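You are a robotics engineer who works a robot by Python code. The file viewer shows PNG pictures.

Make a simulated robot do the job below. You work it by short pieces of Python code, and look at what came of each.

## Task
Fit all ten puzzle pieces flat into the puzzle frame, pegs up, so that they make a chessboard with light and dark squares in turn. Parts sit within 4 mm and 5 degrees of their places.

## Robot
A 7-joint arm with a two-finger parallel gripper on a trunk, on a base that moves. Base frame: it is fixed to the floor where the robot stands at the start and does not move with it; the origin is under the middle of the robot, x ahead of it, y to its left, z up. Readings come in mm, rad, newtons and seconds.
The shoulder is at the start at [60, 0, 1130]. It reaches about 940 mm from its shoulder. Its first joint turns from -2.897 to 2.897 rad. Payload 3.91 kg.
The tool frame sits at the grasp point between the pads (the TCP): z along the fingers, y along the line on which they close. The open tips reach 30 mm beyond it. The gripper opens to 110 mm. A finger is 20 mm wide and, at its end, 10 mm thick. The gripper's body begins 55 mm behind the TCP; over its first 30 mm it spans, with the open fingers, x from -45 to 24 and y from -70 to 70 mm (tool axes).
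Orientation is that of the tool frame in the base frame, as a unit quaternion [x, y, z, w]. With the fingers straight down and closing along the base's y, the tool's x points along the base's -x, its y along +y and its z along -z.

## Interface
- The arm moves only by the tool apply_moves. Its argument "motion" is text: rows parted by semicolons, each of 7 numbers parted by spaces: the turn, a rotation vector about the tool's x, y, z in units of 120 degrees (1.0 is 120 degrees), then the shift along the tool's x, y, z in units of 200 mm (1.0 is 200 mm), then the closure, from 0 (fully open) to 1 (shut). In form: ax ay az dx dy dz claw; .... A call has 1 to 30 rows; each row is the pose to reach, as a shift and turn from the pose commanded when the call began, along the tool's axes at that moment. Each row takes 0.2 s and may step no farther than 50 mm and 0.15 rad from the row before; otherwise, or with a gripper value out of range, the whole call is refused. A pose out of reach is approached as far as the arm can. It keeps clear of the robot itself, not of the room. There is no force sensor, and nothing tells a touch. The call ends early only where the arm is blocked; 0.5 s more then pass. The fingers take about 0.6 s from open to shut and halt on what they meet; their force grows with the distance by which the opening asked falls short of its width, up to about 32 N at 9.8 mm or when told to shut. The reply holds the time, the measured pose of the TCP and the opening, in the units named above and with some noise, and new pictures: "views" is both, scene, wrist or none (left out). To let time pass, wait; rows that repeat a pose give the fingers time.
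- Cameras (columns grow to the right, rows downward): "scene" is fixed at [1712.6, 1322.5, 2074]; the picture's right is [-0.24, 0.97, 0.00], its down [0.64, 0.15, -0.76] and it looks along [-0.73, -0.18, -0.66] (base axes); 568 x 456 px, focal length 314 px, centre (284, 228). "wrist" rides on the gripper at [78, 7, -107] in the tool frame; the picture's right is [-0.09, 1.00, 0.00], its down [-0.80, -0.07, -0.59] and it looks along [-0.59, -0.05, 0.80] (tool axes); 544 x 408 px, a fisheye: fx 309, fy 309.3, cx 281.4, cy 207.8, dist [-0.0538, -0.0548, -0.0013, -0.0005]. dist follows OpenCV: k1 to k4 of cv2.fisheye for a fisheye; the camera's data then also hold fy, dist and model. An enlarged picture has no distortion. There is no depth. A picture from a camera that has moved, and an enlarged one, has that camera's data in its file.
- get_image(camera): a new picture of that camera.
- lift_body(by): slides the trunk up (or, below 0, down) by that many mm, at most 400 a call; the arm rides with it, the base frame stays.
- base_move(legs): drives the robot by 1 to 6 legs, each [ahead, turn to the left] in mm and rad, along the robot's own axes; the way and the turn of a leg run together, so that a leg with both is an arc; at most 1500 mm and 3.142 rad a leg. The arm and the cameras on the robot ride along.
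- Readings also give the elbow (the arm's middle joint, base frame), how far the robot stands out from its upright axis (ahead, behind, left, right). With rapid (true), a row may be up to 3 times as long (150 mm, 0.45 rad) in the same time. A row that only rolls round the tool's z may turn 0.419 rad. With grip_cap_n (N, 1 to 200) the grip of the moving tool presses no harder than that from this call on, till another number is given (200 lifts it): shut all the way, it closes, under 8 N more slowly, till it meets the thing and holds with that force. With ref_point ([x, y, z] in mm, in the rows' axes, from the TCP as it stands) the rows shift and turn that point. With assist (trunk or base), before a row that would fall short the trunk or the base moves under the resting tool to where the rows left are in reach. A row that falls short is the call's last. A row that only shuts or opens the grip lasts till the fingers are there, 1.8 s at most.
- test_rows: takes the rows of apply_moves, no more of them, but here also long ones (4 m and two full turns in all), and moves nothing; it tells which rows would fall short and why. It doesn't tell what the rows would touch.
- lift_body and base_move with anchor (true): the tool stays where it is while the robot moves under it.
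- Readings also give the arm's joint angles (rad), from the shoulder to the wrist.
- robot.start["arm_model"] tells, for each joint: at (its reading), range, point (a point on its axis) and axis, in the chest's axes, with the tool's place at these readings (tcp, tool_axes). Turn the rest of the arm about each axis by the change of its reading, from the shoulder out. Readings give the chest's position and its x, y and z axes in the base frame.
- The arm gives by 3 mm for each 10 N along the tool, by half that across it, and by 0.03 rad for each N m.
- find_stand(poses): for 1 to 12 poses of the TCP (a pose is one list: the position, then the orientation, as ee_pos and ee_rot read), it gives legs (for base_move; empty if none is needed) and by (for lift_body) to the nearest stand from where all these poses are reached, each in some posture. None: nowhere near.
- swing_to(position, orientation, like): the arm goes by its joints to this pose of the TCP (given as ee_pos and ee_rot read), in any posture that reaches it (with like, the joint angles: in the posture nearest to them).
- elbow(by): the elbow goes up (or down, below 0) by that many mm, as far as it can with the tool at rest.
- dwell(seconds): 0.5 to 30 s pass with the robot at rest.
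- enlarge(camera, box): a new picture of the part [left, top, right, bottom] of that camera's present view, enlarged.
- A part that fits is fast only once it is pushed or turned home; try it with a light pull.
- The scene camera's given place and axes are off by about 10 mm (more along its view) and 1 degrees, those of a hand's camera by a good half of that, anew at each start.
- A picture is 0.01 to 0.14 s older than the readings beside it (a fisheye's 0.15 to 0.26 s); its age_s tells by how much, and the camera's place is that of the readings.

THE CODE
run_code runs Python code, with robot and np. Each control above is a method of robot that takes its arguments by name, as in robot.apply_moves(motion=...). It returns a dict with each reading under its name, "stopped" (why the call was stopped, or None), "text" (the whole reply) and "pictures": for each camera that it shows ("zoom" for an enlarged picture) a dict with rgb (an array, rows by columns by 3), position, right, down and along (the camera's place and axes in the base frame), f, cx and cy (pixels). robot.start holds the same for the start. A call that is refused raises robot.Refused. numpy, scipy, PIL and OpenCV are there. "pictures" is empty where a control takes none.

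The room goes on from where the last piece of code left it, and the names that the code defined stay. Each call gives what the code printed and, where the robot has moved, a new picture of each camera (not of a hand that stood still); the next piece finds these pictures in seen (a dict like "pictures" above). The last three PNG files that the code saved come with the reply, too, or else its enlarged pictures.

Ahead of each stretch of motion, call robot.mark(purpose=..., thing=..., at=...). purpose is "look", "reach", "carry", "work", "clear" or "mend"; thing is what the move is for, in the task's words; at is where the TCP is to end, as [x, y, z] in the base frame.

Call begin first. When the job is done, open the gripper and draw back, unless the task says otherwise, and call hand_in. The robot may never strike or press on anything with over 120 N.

Request:
begin()

```text
The code runs in /workdir/runs/start0.
clock: 0.0
ee_pos: [387.4, -109.5, 1098.9]
ee_rot: [0.0, 1.0, 0.0, 0.0]
grip_width: 110.2
joint angles: [0.192, 0.052, -0.136, 2.243, 0.01, 0.846, -0.335]
elbow: [116.9, -17.1, 1509.7]
trunk travel left (down, up): [-575.0, 35.0]
robot x, y, heading: [-1.1, 0.9, -0.002]
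stands out: [443.0, 250.0, 258.0, 258.0]
chest position: [-0.3, 0.1, 1129.1]
chest axes: [[1.0, 0.0, 0.0], [0.0, 1.0, 0.0], [0.0, 0.0, 1.0]]
at 0 s; pictures: scene, wrist
```

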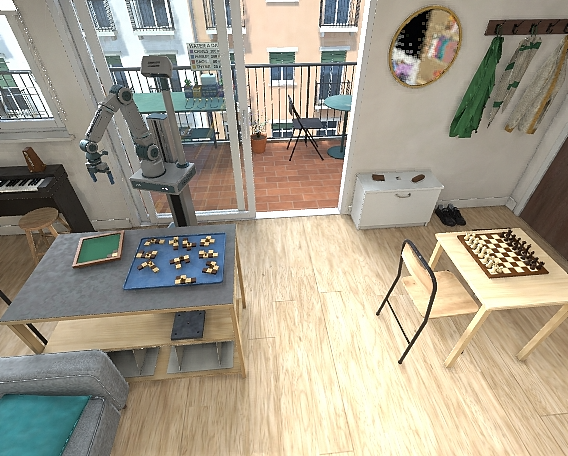

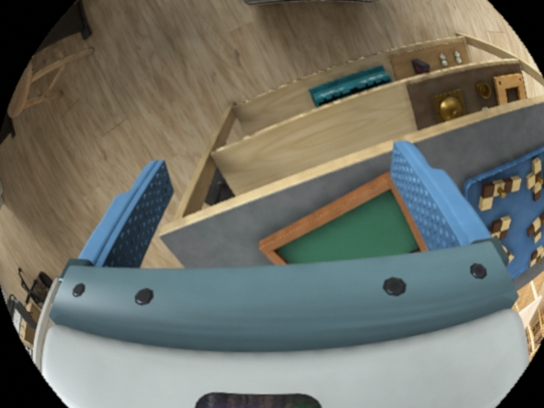

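```python
import json
print({k:v for k,v in robot.start.items() if k not in('pictures','text')})
for c,p in robot.start['pictures'].items():
    print(c,{k:v for k,v in p.items() if k!='rgb'})
r=robot.enlarge(camera='scene',box=[120,222,240,302])
print({k:v for k,v in r['pictures']['zoom'].items() if k!='rgb'}, r['pictures']['zoom']['rgb'].shape)
z1=r['pictures']['zoom']
r=robot.enlarge(camera='scene',box=[55,215,145,285])
z2=r['pictures']['zoom']
r=robot.enlarge(camera='scene',box=[0,150,280,400])
```

```text
{'stopped': None, 'clock': 0.0, 'ee_pos': [387.4, -109.5, 1098.9], 'ee_rot': [0.0, 1.0, 0.0, 0.0], 'grip_width': 110.2, 'joint angles': [0.192, 0.052, -0.136, 2.243, 0.01, 0.846, -0.335], 'elbow': [116.9, -17.1, 1509.7], 'trunk travel left (down, up)': [-575.0, 35.0], 'robot x, y, heading': [-1.1, 0.9, -0.002], 'stands out': [443.0, 250.0, 258.0, 258.0], 'chest position': [-0.3, 0.1, 1129.1], 'chest axes': [[1.0, 0.0, 0.0], [0.0, 1.0, 0.0], [0.0, 0.0, 1.0]], 'arm_model': {'at': [0.19268, 0.05323, -0.13561, 2.24188, 0.0096, 0.84701, -0.33441], 'range': [[-2.86234, 2.86234], [-1.46608, 2.05949], [-2.56563, 2.56563], [0.03491, 2.56563], [-2.86234, 2.86234], [-2.00713, 2.00713], [-3.00197, 3.00197]], 'point': [[60.0, 0.0, -159.9], [60.0, -0.1, 0.1], [65.9, -1.2, 113.9], [115.5, -16.1, 377.5], [218.6, -51.5, 331.7], [387.0, -110.1, 174.1], [387.0, -110.1, 104.1]], 'axis': [[0.0, 0.0, -1.0], [0.1916, 0.9815, 0.0], [0.0522, -0.0102, 0.9986], [0.3223, 0.9466, -0.0071], [0.7078, -0.246, -0.6622], [0.3283, 0.9446, 0.0001], [0.0001, 0.0001, -1.0]], 'slides': [False, False, False, False, False, False, False], 'tcp': [387.0, -110.1, -30.9], 'tool_axes': [[-1.0, 0.0001, -0.0001], [0.0001, 1.0, 0.0001], [0.0001, 0.0001, -1.0]]}}
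scene {'position': array([1712.6, 1322.5, 2074. ]), 'right': array([-0.2362,  0.9717,  0.    ]), 'down': array([ 0.637 ,  0.1548, -0.7552]), 'along': array([-0.7338, -0.1784, -0.6555]), 'f': 313.7, 'cx': 284.0, 'cy': 228.0, 'age_s': 0.086}
wrist {'position': array([ 310.3, -102.9, 1206.1]), 'right': array([8.89e-02, 9.96e-01, 6.00e-04]), 'down': array([ 0.8014, -0.0718,  0.5938]), 'along': array([ 0.5915, -0.0524, -0.8046]), 'f': 309.0, 'cx': 281.4, 'cy': 207.8, 'fy': 309.3, 'dist': array([-0.0538, -0.0548, -0.0013, -0.0005]), 'model': 'fisheye', 'age_s': 0.217}
{'position': array([1712.6, 1322.5, 2074. ]), 'right': array([-0.2362,  0.9717,  0.    ]), 'down': array([ 0.637 ,  0.1548, -0.7552]), 'along': array([-0.7338, -0.1784, -0.6555]), 'f': 1485.0, 'cx': 776.3, 'cy': 67.1, 'age_s': 0.086} (456, 568, 3)
at 0 s; pictures: 002_zoom.png, 003_zoom.png, 004_zoom.png
```

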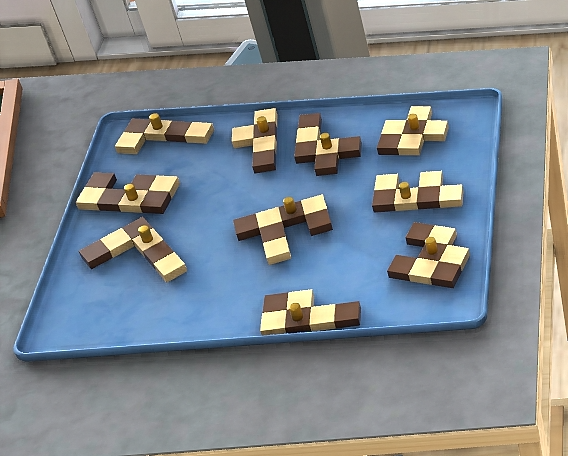

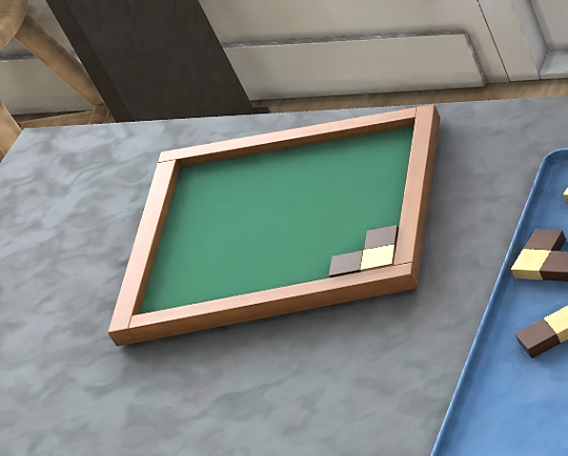

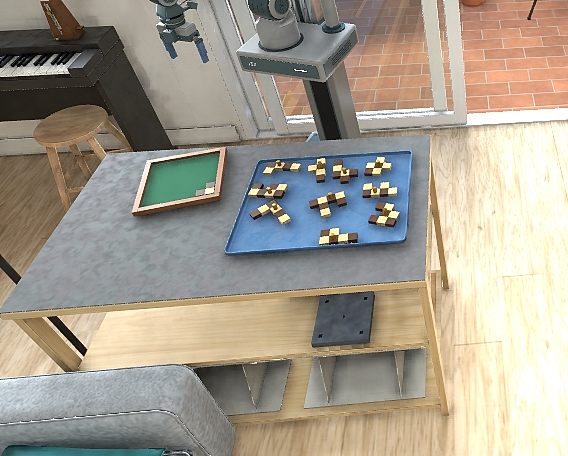

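```python
from PIL import Image
import cv2
Z={}
for n,b in dict(a=[130,230,190,278],b=[175,228,235,276],c=[165,250,225,298]).items():
    Z[n]=robot.enlarge(camera='scene',box=b)['pictures']['zoom']
    Image.fromarray(Z[n]['rgb']).resize((1136,912),Image.LANCZOS).save(f'z_{n}.png')
    print(n,{k:v for k,v in Z[n].items() if k in('f','cx','cy')})
```

```text
a {'f': 2970.1, 'cx': 1457.9, 'cy': -18.1}
b {'f': 2970.1, 'cx': 1031.9, 'cy': 0.8}
c {'f': 2970.1, 'cx': 1126.5, 'cy': -207.5}
at 0 s; pictures: z_a.png, z_b.png, z_c.png
```

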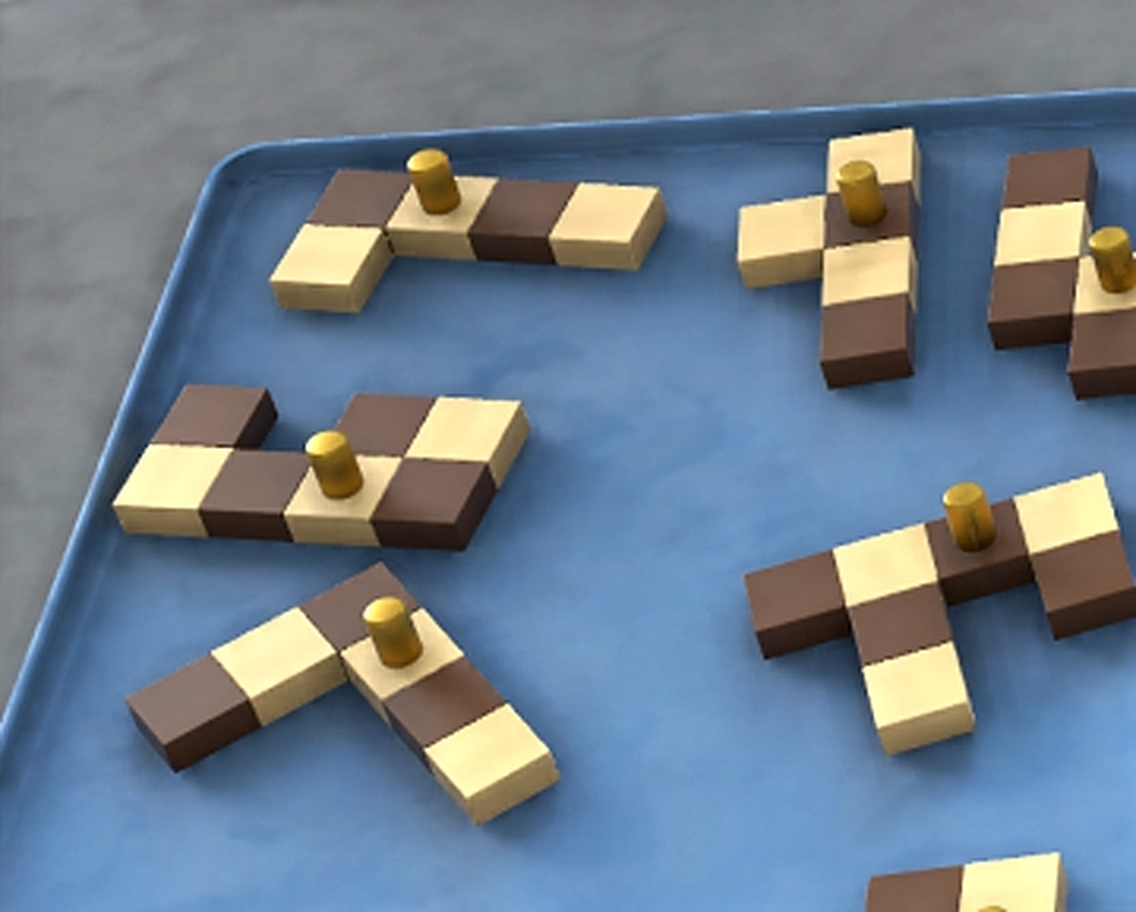

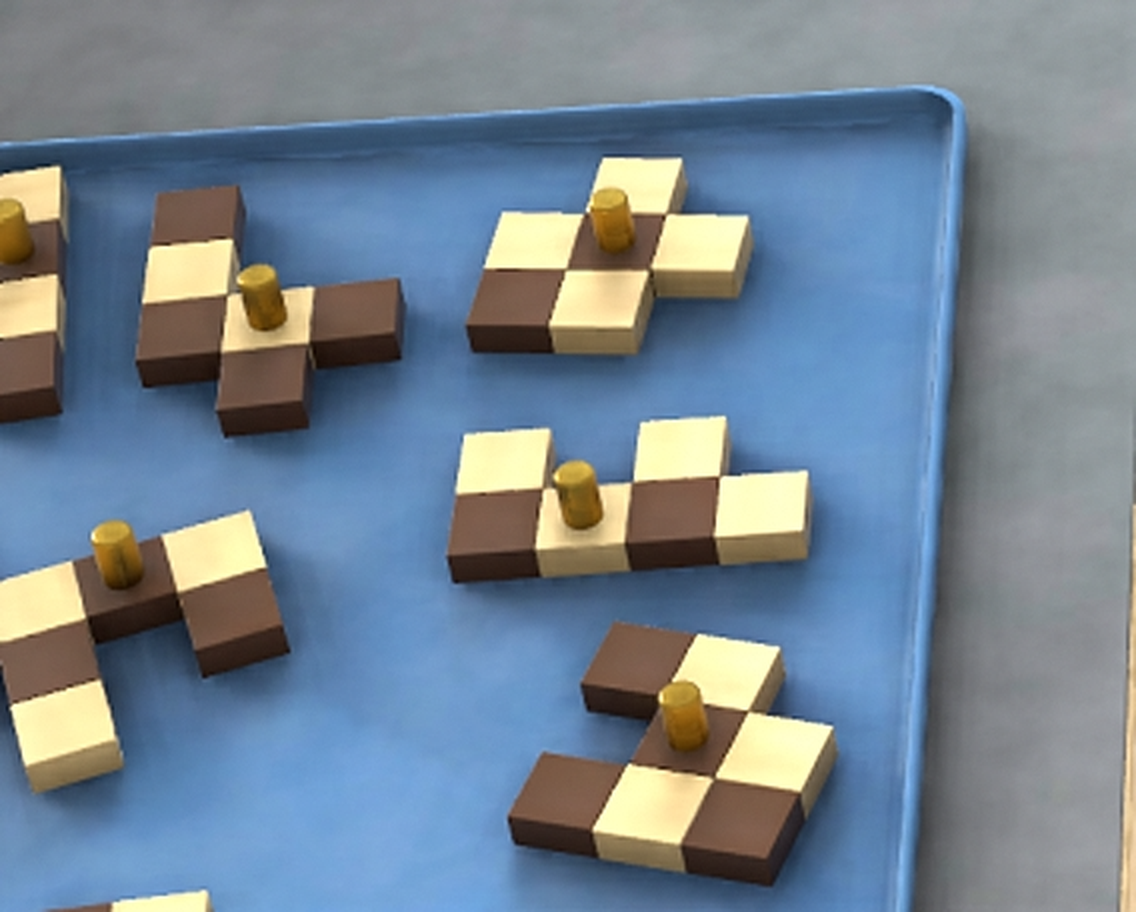

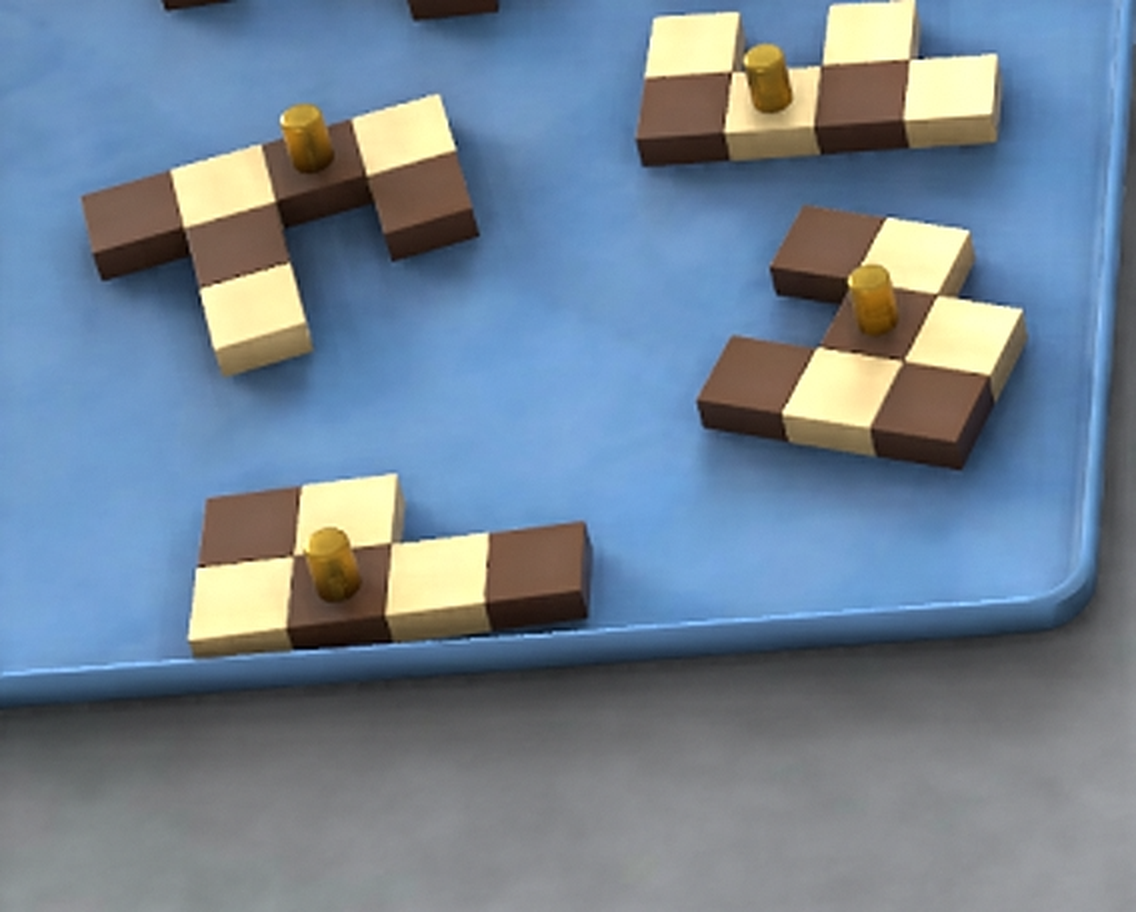

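```python
for n,b in dict(f=[68,222,128,270],f2=[98,244,128,268]).items():
    Z[n]=robot.enlarge(camera='scene',box=b)['pictures']['zoom']
    Image.fromarray(Z[n]['rgb']).resize((1136,912),Image.LANCZOS).save(f'z_{n}.png')
SH=dict(
A=["DlDL","L"],
B=[".L","Ld",".L",".D"],
C=["D","L","DlD",".D"],
D=[".L","LdL","DL"],
E=["D.DL","LDlD"],
F=["L.L","DlDL"],
G=["DLD","..l","..D","..L"],
H=["DLdL",".D.D",".L"],
I=["DL",".dL","DLD"],
J=["DL","LdLD"])
P={}
for n,rows in SH.items():
    cells=[(r,c,ch) for r,s in enumerate(rows) for c,ch in enumerate(s) if ch!='.']
    pr,pc=[(r,c) for r,c,ch in cells if ch.islower()][0]
    P[n]=[(r-pr,c-pc,ch.upper()) for r,c,ch in cells]
# (r,c) is a right-handed (x,y) seen from above
def rot(cells,k):
    for _ in range(k): cells=[(-c,r,ch) for r,c,ch in cells]
    return cells
fixed={(7,7),(6,7),(7,6)}
col=lambda r,c:'L' if (r+c)%2==0 else 'D'
pl={}
for n in P:
    for k in range(4):
        cs=rot(P[n],k)
        for r in range(8):
            for c in range(8):
                q=[(r+a,c+b,ch) for a,b,ch in cs]
                if all(0<=a<8 and 0<=b<8 and (a,b) not in fixed and col(a,b)==ch for a,b,ch in q):
                    m=sum(1<<(a*8+b) for a,b,_ in q)
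                    first=min(a*8+b for a,b,_ in q)
                    pl.setdefault(first,[]).append((n,k,r,c,m))
sols=[]
def dfs(m,used,cur):
    if len(used)==10: sols.append(list(cur));return
    i=0
    while m>>i&1:i+=1
    for p in pl.get(i,[]):
        if p[0] not in used and not m&p[4]:
            dfs(m|p[4],used|{p[0]},cur+[p])
dfs(sum(1<<(a*8+b) for a,b in fixed),frozenset(),[])
print(len(sols))
for s in sols:
    g=[['#']*8 for _ in range(8)]
    for n,k,r,c,m in s:
        for a,b,_ in rot(P[n],k): g[r+a][c+b]=n if (a,b)!=(0,0) else n.lower()
    print('\n'.join(' '.join(x) for x in g)); print([p[:4] for p in s])
```

```text
1
E E B I I I D D
E B b I i D d D
e E B C I I D H
E E B c C H H H
G C C C A F F h
G A A a A f H H
g J J j J F F #
G G G J J F # #
[('E', 3, 2, 0), ('B', 0, 1, 2), ('I', 2, 1, 4), ('D', 2, 1, 6), ('C', 1, 3, 3), ('H', 3, 4, 7), ('G', 2, 6, 0), ('A', 2, 5, 3), ('F', 3, 5, 5), ('J', 2, 6, 3)]
at 0 s; pictures: z_f.png, z_f2.png
```

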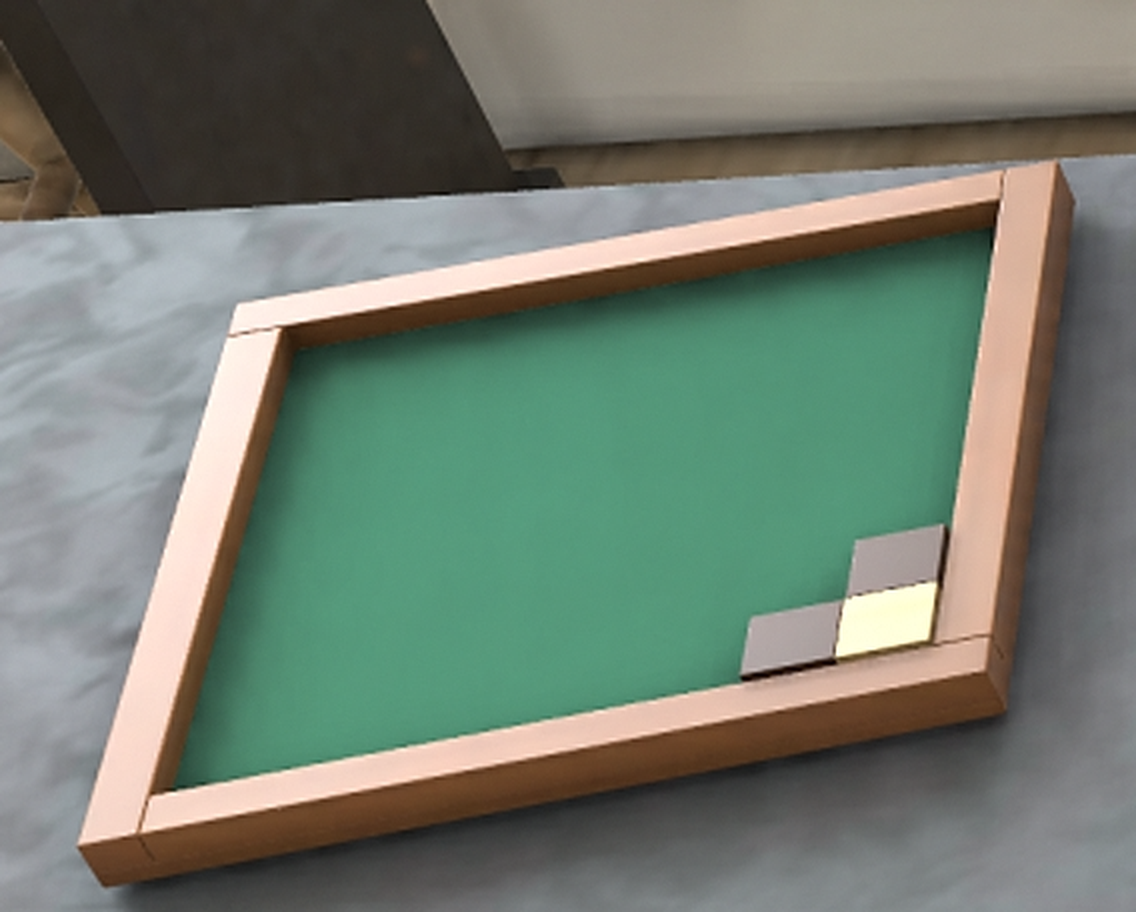

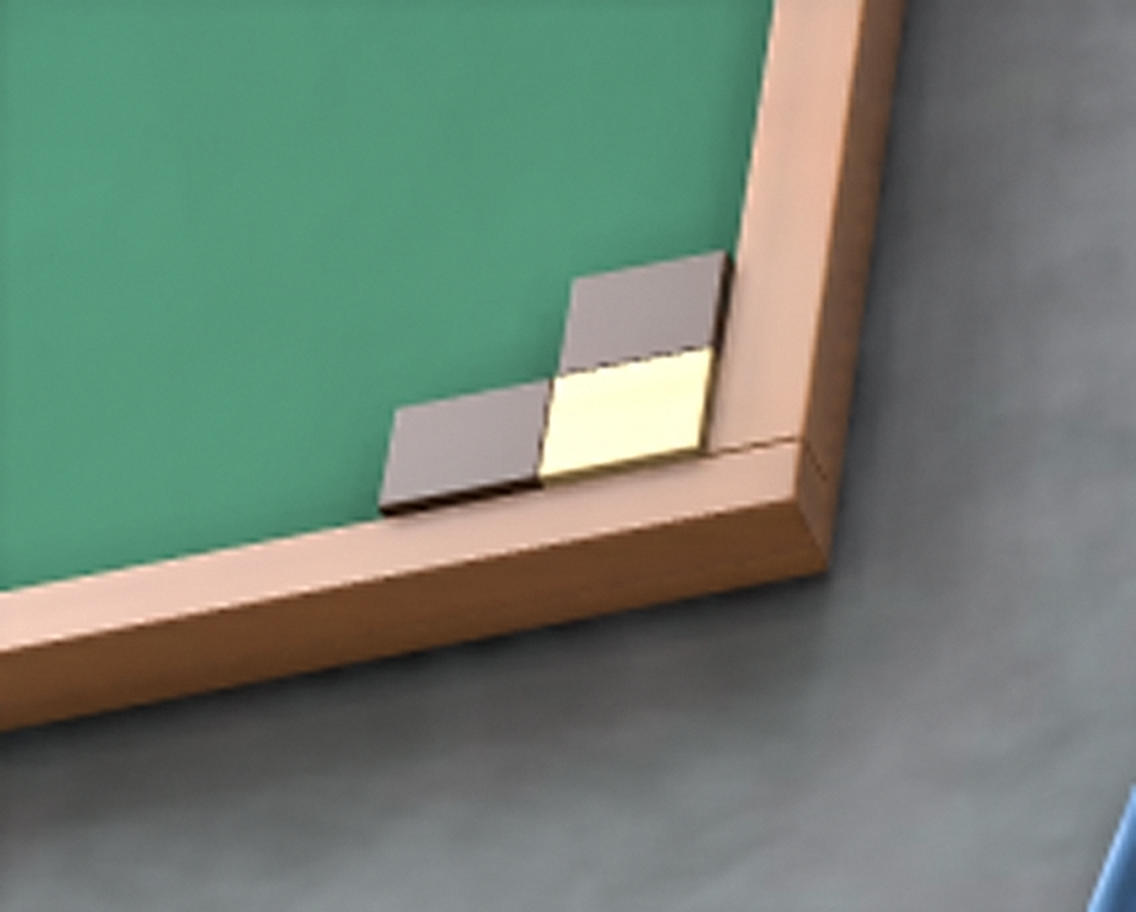

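```python
SOL={p[0]:p[1:4] for p in sols[0]}
W={}
for n,b in dict(w1=[245,150,435,292],w2=[444,140,544,280]).items():
    W[n]=robot.enlarge(camera='wrist',box=b)['pictures']['zoom']
    im=Image.fromarray(W[n]['rgb']); im.resize((im.width*2,im.height*2),Image.LANCZOS).save(f'z_{n}.png')
    print(n,{k:v for k,v in W[n].items() if k!='rgb'},W[n]['rgb'].shape)
```

```text
w1 {'position': array([ 310.3, -102.9, 1206.1]), 'right': array([8.89e-02, 9.96e-01, 6.00e-04]), 'down': array([ 0.8014, -0.0718,  0.5938]), 'along': array([ 0.5915, -0.0524, -0.8046]), 'f': 780.0, 'cx': 94.8, 'cy': 231.7, 'age_s': 0.217} (544, 544, 3)
w2 {'position': array([ 310.3, -102.9, 1206.1]), 'right': array([8.89e-02, 9.96e-01, 6.00e-04]), 'down': array([ 0.8014, -0.0718,  0.5938]), 'along': array([ 0.5915, -0.0524, -0.8046]), 'f': 633.5, 'cx': -377.4, 'cy': 263.0, 'age_s': 0.217} (544, 544, 3)
at 0 s; pictures: z_w1.png, z_w2.png
```

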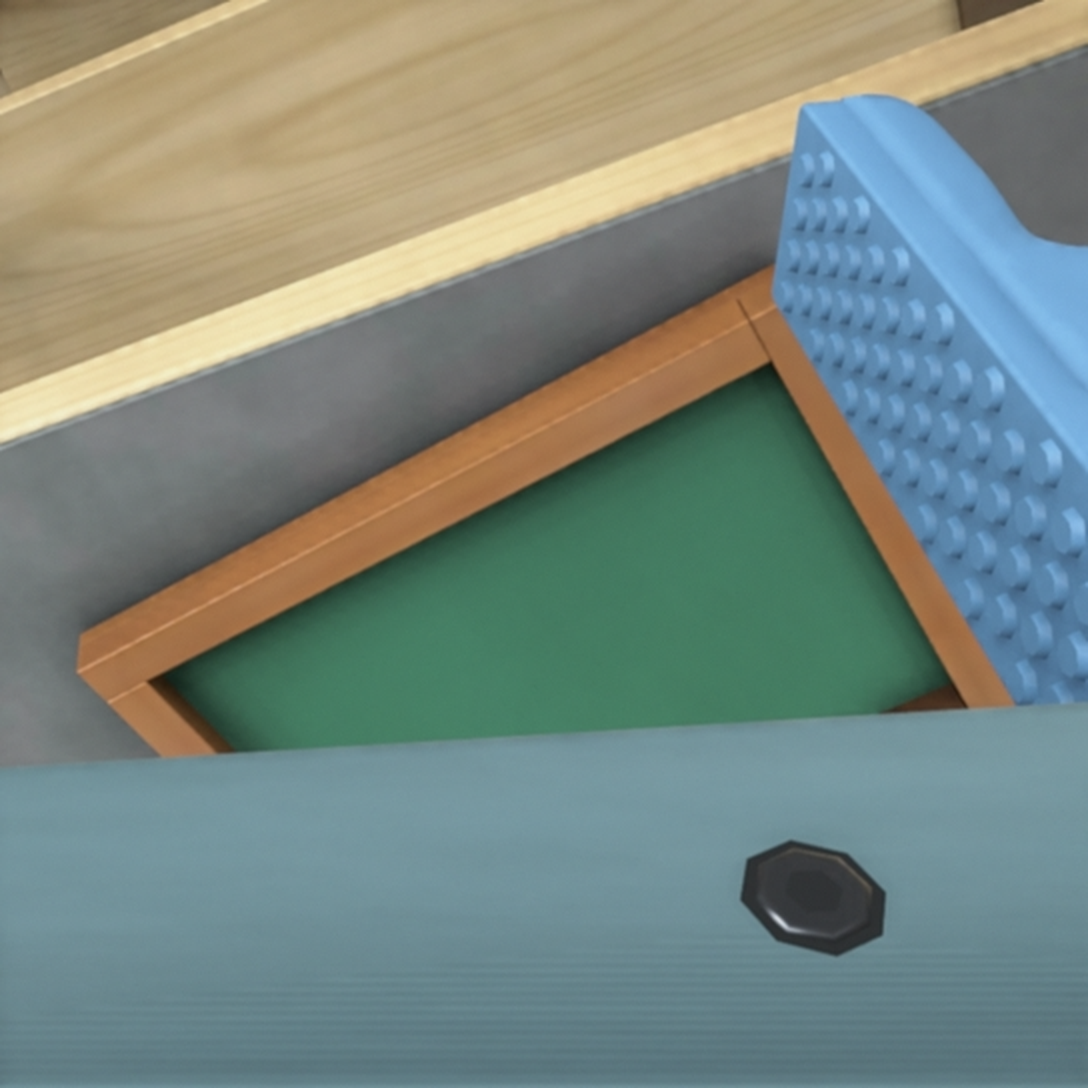

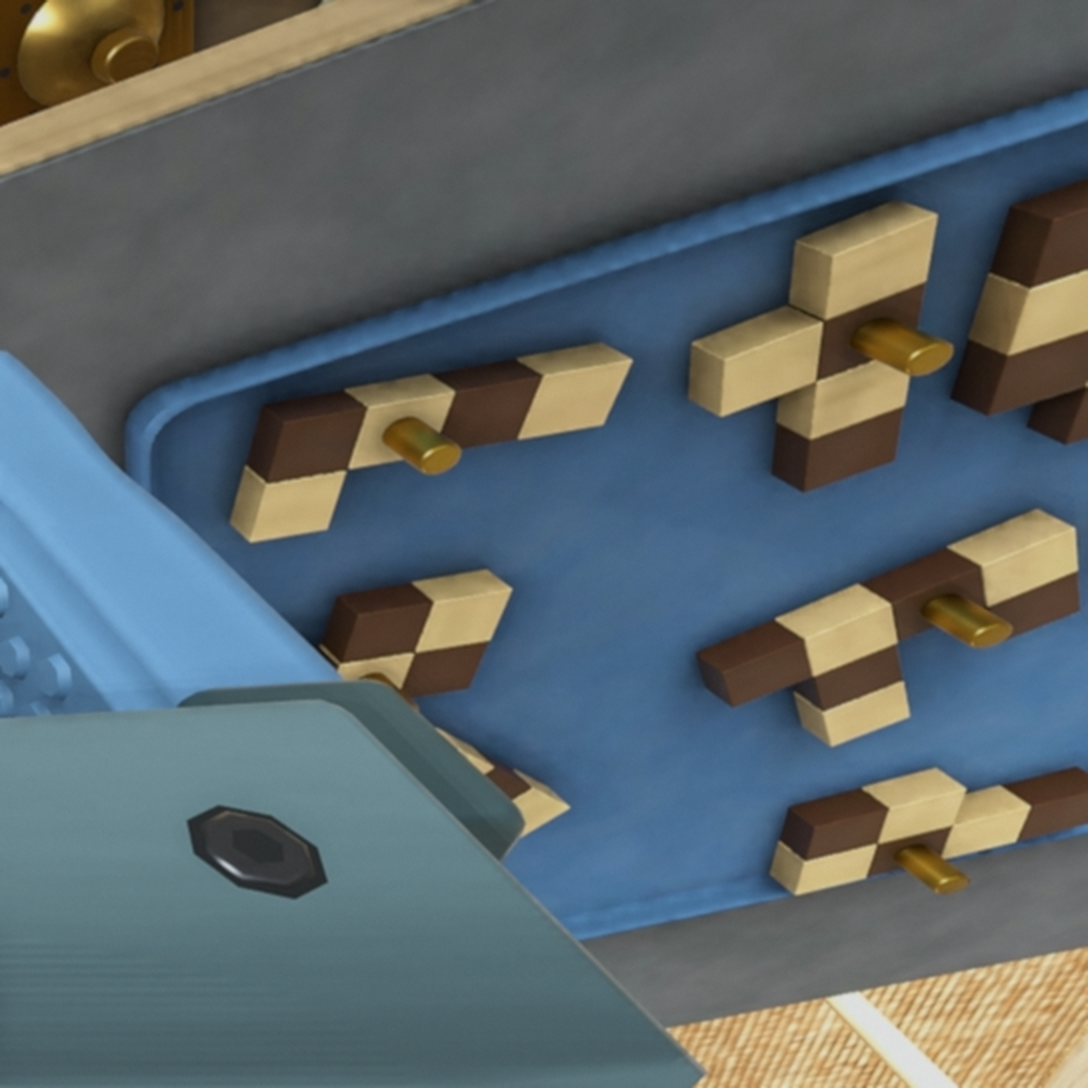

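```python
from scipy.spatial.transform import Rotation as Rot
from scipy.optimize import least_squares
np.set_printoptions(precision=2,suppress=True,linewidth=160)
def ray(p,u,v,s=2):
    u=u/s;v=v/s
    d=p['along']+p['right']*(u-p['cx'])/p['f']+p['down']*(v-p['cy'])/p['f']
    return np.array(p['position'],float),d/np.linalg.norm(d)
def tri(rs):
    A=sum(np.eye(3)-np.outer(d,d) for o,d in rs); b=sum((np.eye(3)-np.outer(d,d))@o for o,d in rs)
    x=np.linalg.solve(A,b); return x,[round(float(np.linalg.norm(np.cross(x-o,d))),1) for o,d in rs]
def onz(r,z):
    o,d=r; return o+d*(z-o[2])/d[2]
print('frame outer 00',tri([ray(Z['f'],238,304),ray(W['w1'],78,671)]))
print('frame inner 00',tri([ray(Z['f'],279,328),ray(W['w1'],148,681)]))
print('frame inner 08',tri([ray(Z['f'],999,201),ray(W['w1'],772,361)]))
print('peg A',tri([ray(Z['a'],428,162),ray(W['w2'],440,458)]))
print('peg B',tri([ray(Z['a'],857,173),ray(W['w2'],930,357)]))
print('peg H',tri([ray(Z['a'],965,495),ray(W['w2'],990,634)]))
print('peg J',tri([ray(Z['c'],328,541),ray(W['w2'],950,883)]))
print('A corner',tri([ray(Z['a'],659,187),ray(W['w2'],633,360)]))
print('A corner',tri([ray(Z['a'],271,282),ray(W['w2'],250,541)]))
print('A corner',tri([ray(Z['a'],339,169),ray(W['w2'],285,421)]))
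print('B corner',tri([ray(Z['a'],913,128),ray(W['w2'],937,213)]))
print('B corner',tri([ray(Z['a'],820,360),ray(W['w2'],806,490)]))
```

```text
frame outer 00 (array([ 676.22, -170.1 ,  817.5 ]), [4.9, 4.9])
frame inner 00 (array([ 683.34, -147.58,  818.22]), [3.9, 3.9])
frame inner 08 (array([576.75,  42.74, 818.74]), [4.8, 4.8])
peg A (array([592.78, 277.58, 841.55]), [10.2, 10.2])
peg B (array([564.49, 408.49, 844.81]), [13.2, 13.2])
peg H (array([686.73, 508.03, 849.23]), [11.1, 11.1])
peg J (array([833.89, 591.38, 853.44]), [8.5, 8.5])
A corner (array([569.47, 338.89, 825.84]), [11.8, 11.8])
A corner (array([638.32, 244.9 , 823.51]), [8.1, 8.1])
A corner (array([585.82, 236.52, 822.46]), [9.7, 9.7])
B corner (array([523.32, 401.1 , 826.22]), [13.9, 13.9])
B corner (array([628.82, 426.61, 829.04]), [11.9, 11.9])
at 0 s; pictures: none, as the robot has not moved
```

```python
for i in range(5):
    r=robot.get_image(camera='wrist'); p=r['pictures']['wrist']
    print({k:v for k,v in r.items() if k not in('pictures','text')}, p['position'], np.round(p['along'],4).tolist(),np.round(p['right'],4).tolist())
picks=[
('a','A',[(-.5,-1.5,339,169),(-.5,2.5,659,187),(.5,2.5,630,241),(1.5,-1.5,271,282),(1.5,-.5,351,286)]),
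('a','B',[(-1.5,-.5,830,139),(-1.5,.5,913,128),(2.5,-.5,820,360),(2.5,.5,908,346),(-.5,-1.5,740,208),(.5,-1.5,738,262)]),
('a','E',[(-1.5,-2.5,188,385),(.5,-2.5,113,505),(.5,1.5,455,523),(-1.5,1.5,522,401)]),
('a','G',[(-1.5,.5,381,562),(-1.5,-2.5,126,702),(-.5,-2.5,166,745),(2.5,.5,552,754),(2.5,-.5,469,798)]),
('c','H',[(-.5,-2.5,81,197),(-.5,1.5,440,95),(1.5,1.5,472,207),(2.5,-1.5,216,350),(2.5,-.5,306,323)]),
('b','C',[(-2.5,-1.5,156,193),(-2.5,-.5,238,185),(.5,-1.5,136,360),(1.5,-.5,216,410),(1.5,.5,305,402),(-.5,1.5,400,278)]),
('b','D',[(-1.5,-.5,603,157),(-1.5,.5,683,158),(-.5,1.5,749,215),(1.5,-1.5,467,324),(1.5,.5,636,327),(-.5,-1.5,501,212)]),
('b','F',[(-1.5,-1.5,464,433),(.5,-1.5,447,556),(.5,2.5,807,531),(-.5,2.5,808,471),(-1.5,1.5,725,417)]),
('b','I',[(-1.5,-1.5,616,622),(-1.5,.5,781,647),(-.5,1.5,834,727),(1.5,1.5,769,857),(1.5,-1.5,508,817)]),
('c','J',[(-1.5,-1.5,206,499),(-1.5,.5,397,474),(-.5,2.5,584,521),(.5,2.5,585,589),(.5,-1.5,188,641)]),
('w2','A',[(-.5,2.5,633,360),(.5,2.5,605,425),(1.5,-1.5,250,541),(1.5,-.5,329,529),(-.5,-1.5,285,421)]),
('w2','B',[(-1.5,.5,937,213),(-1.5,-.5,831,256),(2.5,-.5,806,490),(2.5,.5,894,460),(.5,-1.5,722,416),(-.5,-1.5,725,358)]),
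('w2','H',[(2.5,-1.5,832,746),(2.5,-.5,909,716),(.5,-2.5,732,706)]),
('w2','J',[(.5,-1.5,797,894),(-1.5,.5,966,787)])]
fpicks=[('f','o',-1,-1,238,304),('f','o',-1,1,1058,162),('f','o',1,1,987,671),('f','o',1,-1,78,848),
('f','i',-1,-1,279,328),('f','i',-1,1,999,201),('f','i',1,-1,149,797),('f','i',1,1,934,643),
('w1','o',-1,-1,78,671),('w1','i',-1,-1,148,681),('w1','i',-1,1,772,361)]
IM={**Z,**W}
def nomR(p):
    R=np.stack([p['right'],p['down'],p['along']],1).astype(float)
    u,_,vt=np.linalg.svd(R); return u@vt
def campose(p,d):
    R=nomR(p); return np.array(p['position'],float)+R@d[:3], R@Rot.from_rotvec(np.array(d[3:6])/1000).as_matrix()
def proj(p,d,X):
    o,R=campose(p,d); q=(np.atleast_2d(X)-o)@R
    return np.stack([p['cx']+p['f']*q[:,0]/q[:,2],p['cy']+p['f']*q[:,1]/q[:,2]],1)
def R2(a): return np.array([[np.cos(a),-np.sin(a)],[np.sin(a),np.cos(a)]])
names='ABCDEFGHIJ'
def unpack(x):
    return dict(ds=x[:6],dw=x[6:12],s=x[12],g=x[13],zt=x[14],fr=x[15:18],zf=x[18],hi=x[19],ho=x[20],pp={n:x[21+3*i:24+3*i] for i,n in enumerate(names)})
def corner_local(n,a,b,s,g):
    cs=[(r,c) for r,c,_ in P[n] if abs(r-a)<.6 and abs(c-b)<.6]
    assert len(cs)==1,(n,a,b,cs)
    r,c=cs[0]; return np.array([a*s+2*(r-a)*g,b*s+2*(c-b)*g])
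def res(x):
    m=unpack(x); out=[]
    for im,n,L in picks:
        d=m['dw'] if im[0]=='w' else m['ds']
        X=np.array([[*(m['pp'][n][:2]+R2(m['pp'][n][2])@corner_local(n,a,b,m['s'],m['g'])),m['zt']] for a,b,_,_ in L])
        out+=list((proj(IM[im],d,X)-(np.array(L)[:,2:]+.5)/2).ravel()/0.6)
    for im,t,a,b,u,v in fpicks:
        d=m['dw'] if im[0]=='w' else m['ds']
        X=[*(m['fr'][:2]+R2(m['fr'][2])@np.array([a,b])*m['h'+t]),m['zf']]
        out+=list((proj(IM[im],d,X)[0]-(np.array([u,v])+.5)/2)/0.6)
    out+=list(m['ds']/[10,10,15,12,12,12])+list(m['dw']/[4,4,5,7,7,7])
    return np.array(out)
x0=[0]*12+[27.5,.5,820,725,0,.5,818,110,126]
for n in names:
    im,_,L=[q for q in picks if q[1]==n][0]
    x0+=[*onz(ray(IM[im],*np.mean(np.array(L)[:,2:],0)),820)[:2],.3]
o=least_squares(res,np.array(x0,float),loss='soft_l1'); M0=unpack(o.x)
print(M0, np.sqrt(np.mean(o.fun**2)))
print(np.sqrt(np.diag(np.linalg.inv(o.jac.T@o.jac)))[:24])
```

```text
{'stopped': None, 'taken': ''} [ 310.3 -102.9 1206.1] [0.5915, -0.0524, -0.8046] [0.0889, 0.996, 0.0006]
{'stopped': None, 'taken': ''} [ 310.3 -102.9 1206.1] [0.5915, -0.0524, -0.8046] [0.0889, 0.996, 0.0006]
{'stopped': None, 'taken': ''} [ 310.3 -102.9 1206.1] [0.5915, -0.0524, -0.8046] [0.0889, 0.996, 0.0006]
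{'stopped': None, 'taken': ''} [ 310.3 -102.9 1206.1] [0.5915, -0.0524, -0.8046] [0.0889, 0.996, 0.0006]
{'stopped': None, 'taken': ''} [ 310.3 -102.9 1206.1] [0.5915, -0.0524, -0.8046] [0.0889, 0.996, 0.0006]
{'ds': array([-1.09, -6.06, -4.38, 16.16,  2.83,  5.45]), 'dw': array([ 0.26, -0.29,  1.3 ,  5.59, -1.45, -3.5 ]), 's': np.float64(25.9056405993748), 'g': np.float64(0.47487513701313955), 'zt': np.float64(844.3316605366902), 'fr': array([691.42,  -4.44,   0.53]), 'zf': np.float64(848.0379480390252), 'hi': np.float64(103.93474664136116), 'ho': np.float64(119.6313479535719), 'pp': {'A': array([566.61, 260.75,   0.15]), 'B': array([540.92, 391.36,   0.47]), 'C': array([551.14, 481.09,   0.39]), 'D': array([493.76, 570.23,   0.22]), 'E': array([684.09, 299.19,   0.16]), 'F': array([607.97, 610.05,   0.33]), 'G': array([740.74, 352.83,   1.01]), 'H': array([661.39, 490.35,   0.65]), 'I': array([682.95, 675.86,   0.03]), 'J': array([806.7 , 573.27,   0.41])}} 0.8600118160759255
[ 8.79  6.8  13.66  1.59  3.58  3.28  3.96  3.96  4.92  2.14  2.89  3.83  0.19  0.09  5.35  4.78  3.92  0.    5.34  0.72  0.82  4.62  4.02  0.01]
at 0 s; pictures: none, as the robot has not moved
```

```python
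def cray(p,d,u,v,s=1):
    o,R=campose(p,d); w=R@np.array([(u/s-p['cx'])/p['f'],(v/s-p['cy'])/p['f'],1]); return o,w/np.linalg.norm(w)
for nm,(im,u,v) in dict(a=('w1',0,447),b=('w1',790,157),c=('w2',0,180),d=('w2',470,0)).items():
    print(nm,onz(cray(IM[im],M0['dw'],u,v,2),828))
for u,v in [(20,128),(565,97)]: print(onz(cray(z2,M0['ds'],u,v),828))
for u,v in [(0,78),(548,47),(540,425)]: print(onz(cray(z1,M0['ds'],u,v),828))
W['w3']=robot.enlarge(camera='wrist',box=[200,0,440,130])['pictures']['zoom']
W['s3']=robot.enlarge(camera='scene',box=[70,50,250,250])['pictures']['zoom']
W['s4']=robot.enlarge(camera='scene',box=[70,130,130,190])['pictures']['zoom']
```

```text
a [ 573.84 -183.16  828.  ]
b [499.25  37.31 828.  ]
c [473.52 114.34 828.  ]
d [431.13 232.39 828.  ]
[ 630.92 -350.25  828.  ]
[469.51 136.18 828.  ]
[513.21  -5.76 828.  ]
[289.95 668.01 828.  ]
[868.34 870.49 828.  ]
at 0 s; pictures: 017_zoom.png, 018_zoom.png, 019_zoom.png
```

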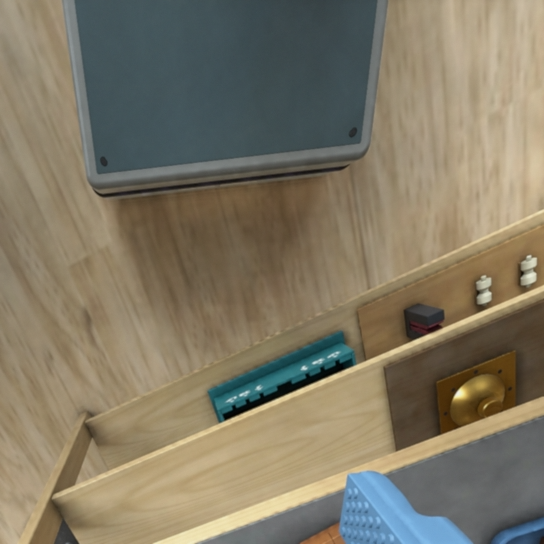

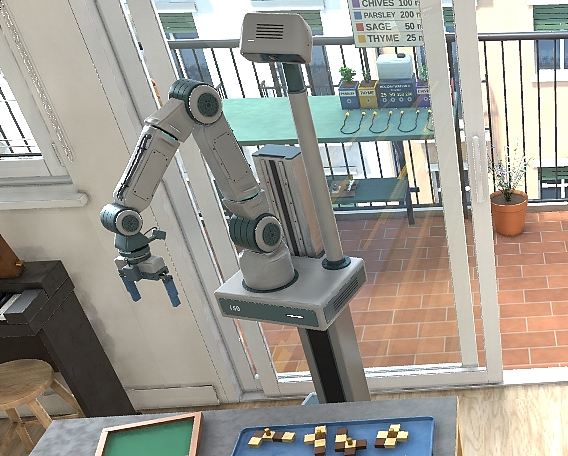

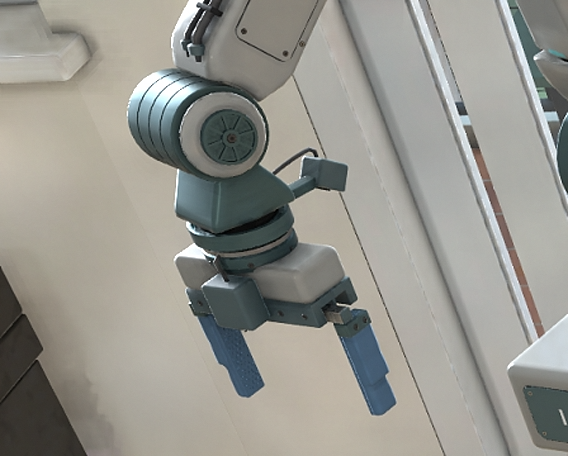

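```python
import time
for z in (100,200,250,300,350):
    print(z,[onz(cray(W['w3'],M0['dw'],u,v),z)[:2] for u,v in [(88,186),(230,177),(370,152),(66,0),(388,0)]])
sc=robot.start['pictures']['scene']
print('stool',onz(cray(sc,M0['ds'],40,218),480),onz(cray(sc,M0['ds'],62,240),0))
print('door sill',onz(cray(sc,M0['ds'],250,219),0),onz(cray(sc,M0['ds'],140,225),0))
for x in (700,740,760,770,780,790):
    r=robot.test_rows(motion=f"0 0 0 {-(x-387.4)/200} {109.5/200} {(1098.9-875)/200} 0")
    print(x,r['text'][:400])
```

```text
100 [array([ 222.71, -233.69]), array([232.61,  20.94]), array([220.63, 263.83]), array([   4.42, -227.82]), array([ 47.49, 261.75])]
200 [array([ 230.69, -221.84]), array([239.7 ,   9.75]), array([228.79, 230.66]), array([  32.15, -216.5 ]), array([ 71.33, 228.77])]
250 [array([ 234.67, -215.91]), array([243.24,   4.15]), array([232.88, 214.07]), array([  46.02, -210.83]), array([ 83.25, 212.27])]
300 [array([ 238.66, -209.98]), array([246.78,  -1.44]), array([236.96, 197.48]), array([  59.89, -205.17]), array([ 95.17, 195.78])]
350 [array([ 242.65, -204.05]), array([250.32,  -7.04]), array([241.04, 180.9 ]), array([  73.75, -199.51]), array([107.09, 179.29])]
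stool [  193.25 -1117.41   480.  ] [  -17.44 -1350.25     0.  ]
door sill [-760.17  356.85    0.  ] [-401.85 -731.63    0.  ]
700 every row is in reach
740 every row is in reach
760 every row is in reach
770 every row is in reach
780 every row is in reach
790 every row is in reach
at 0 s; pictures: scene, wrist
```

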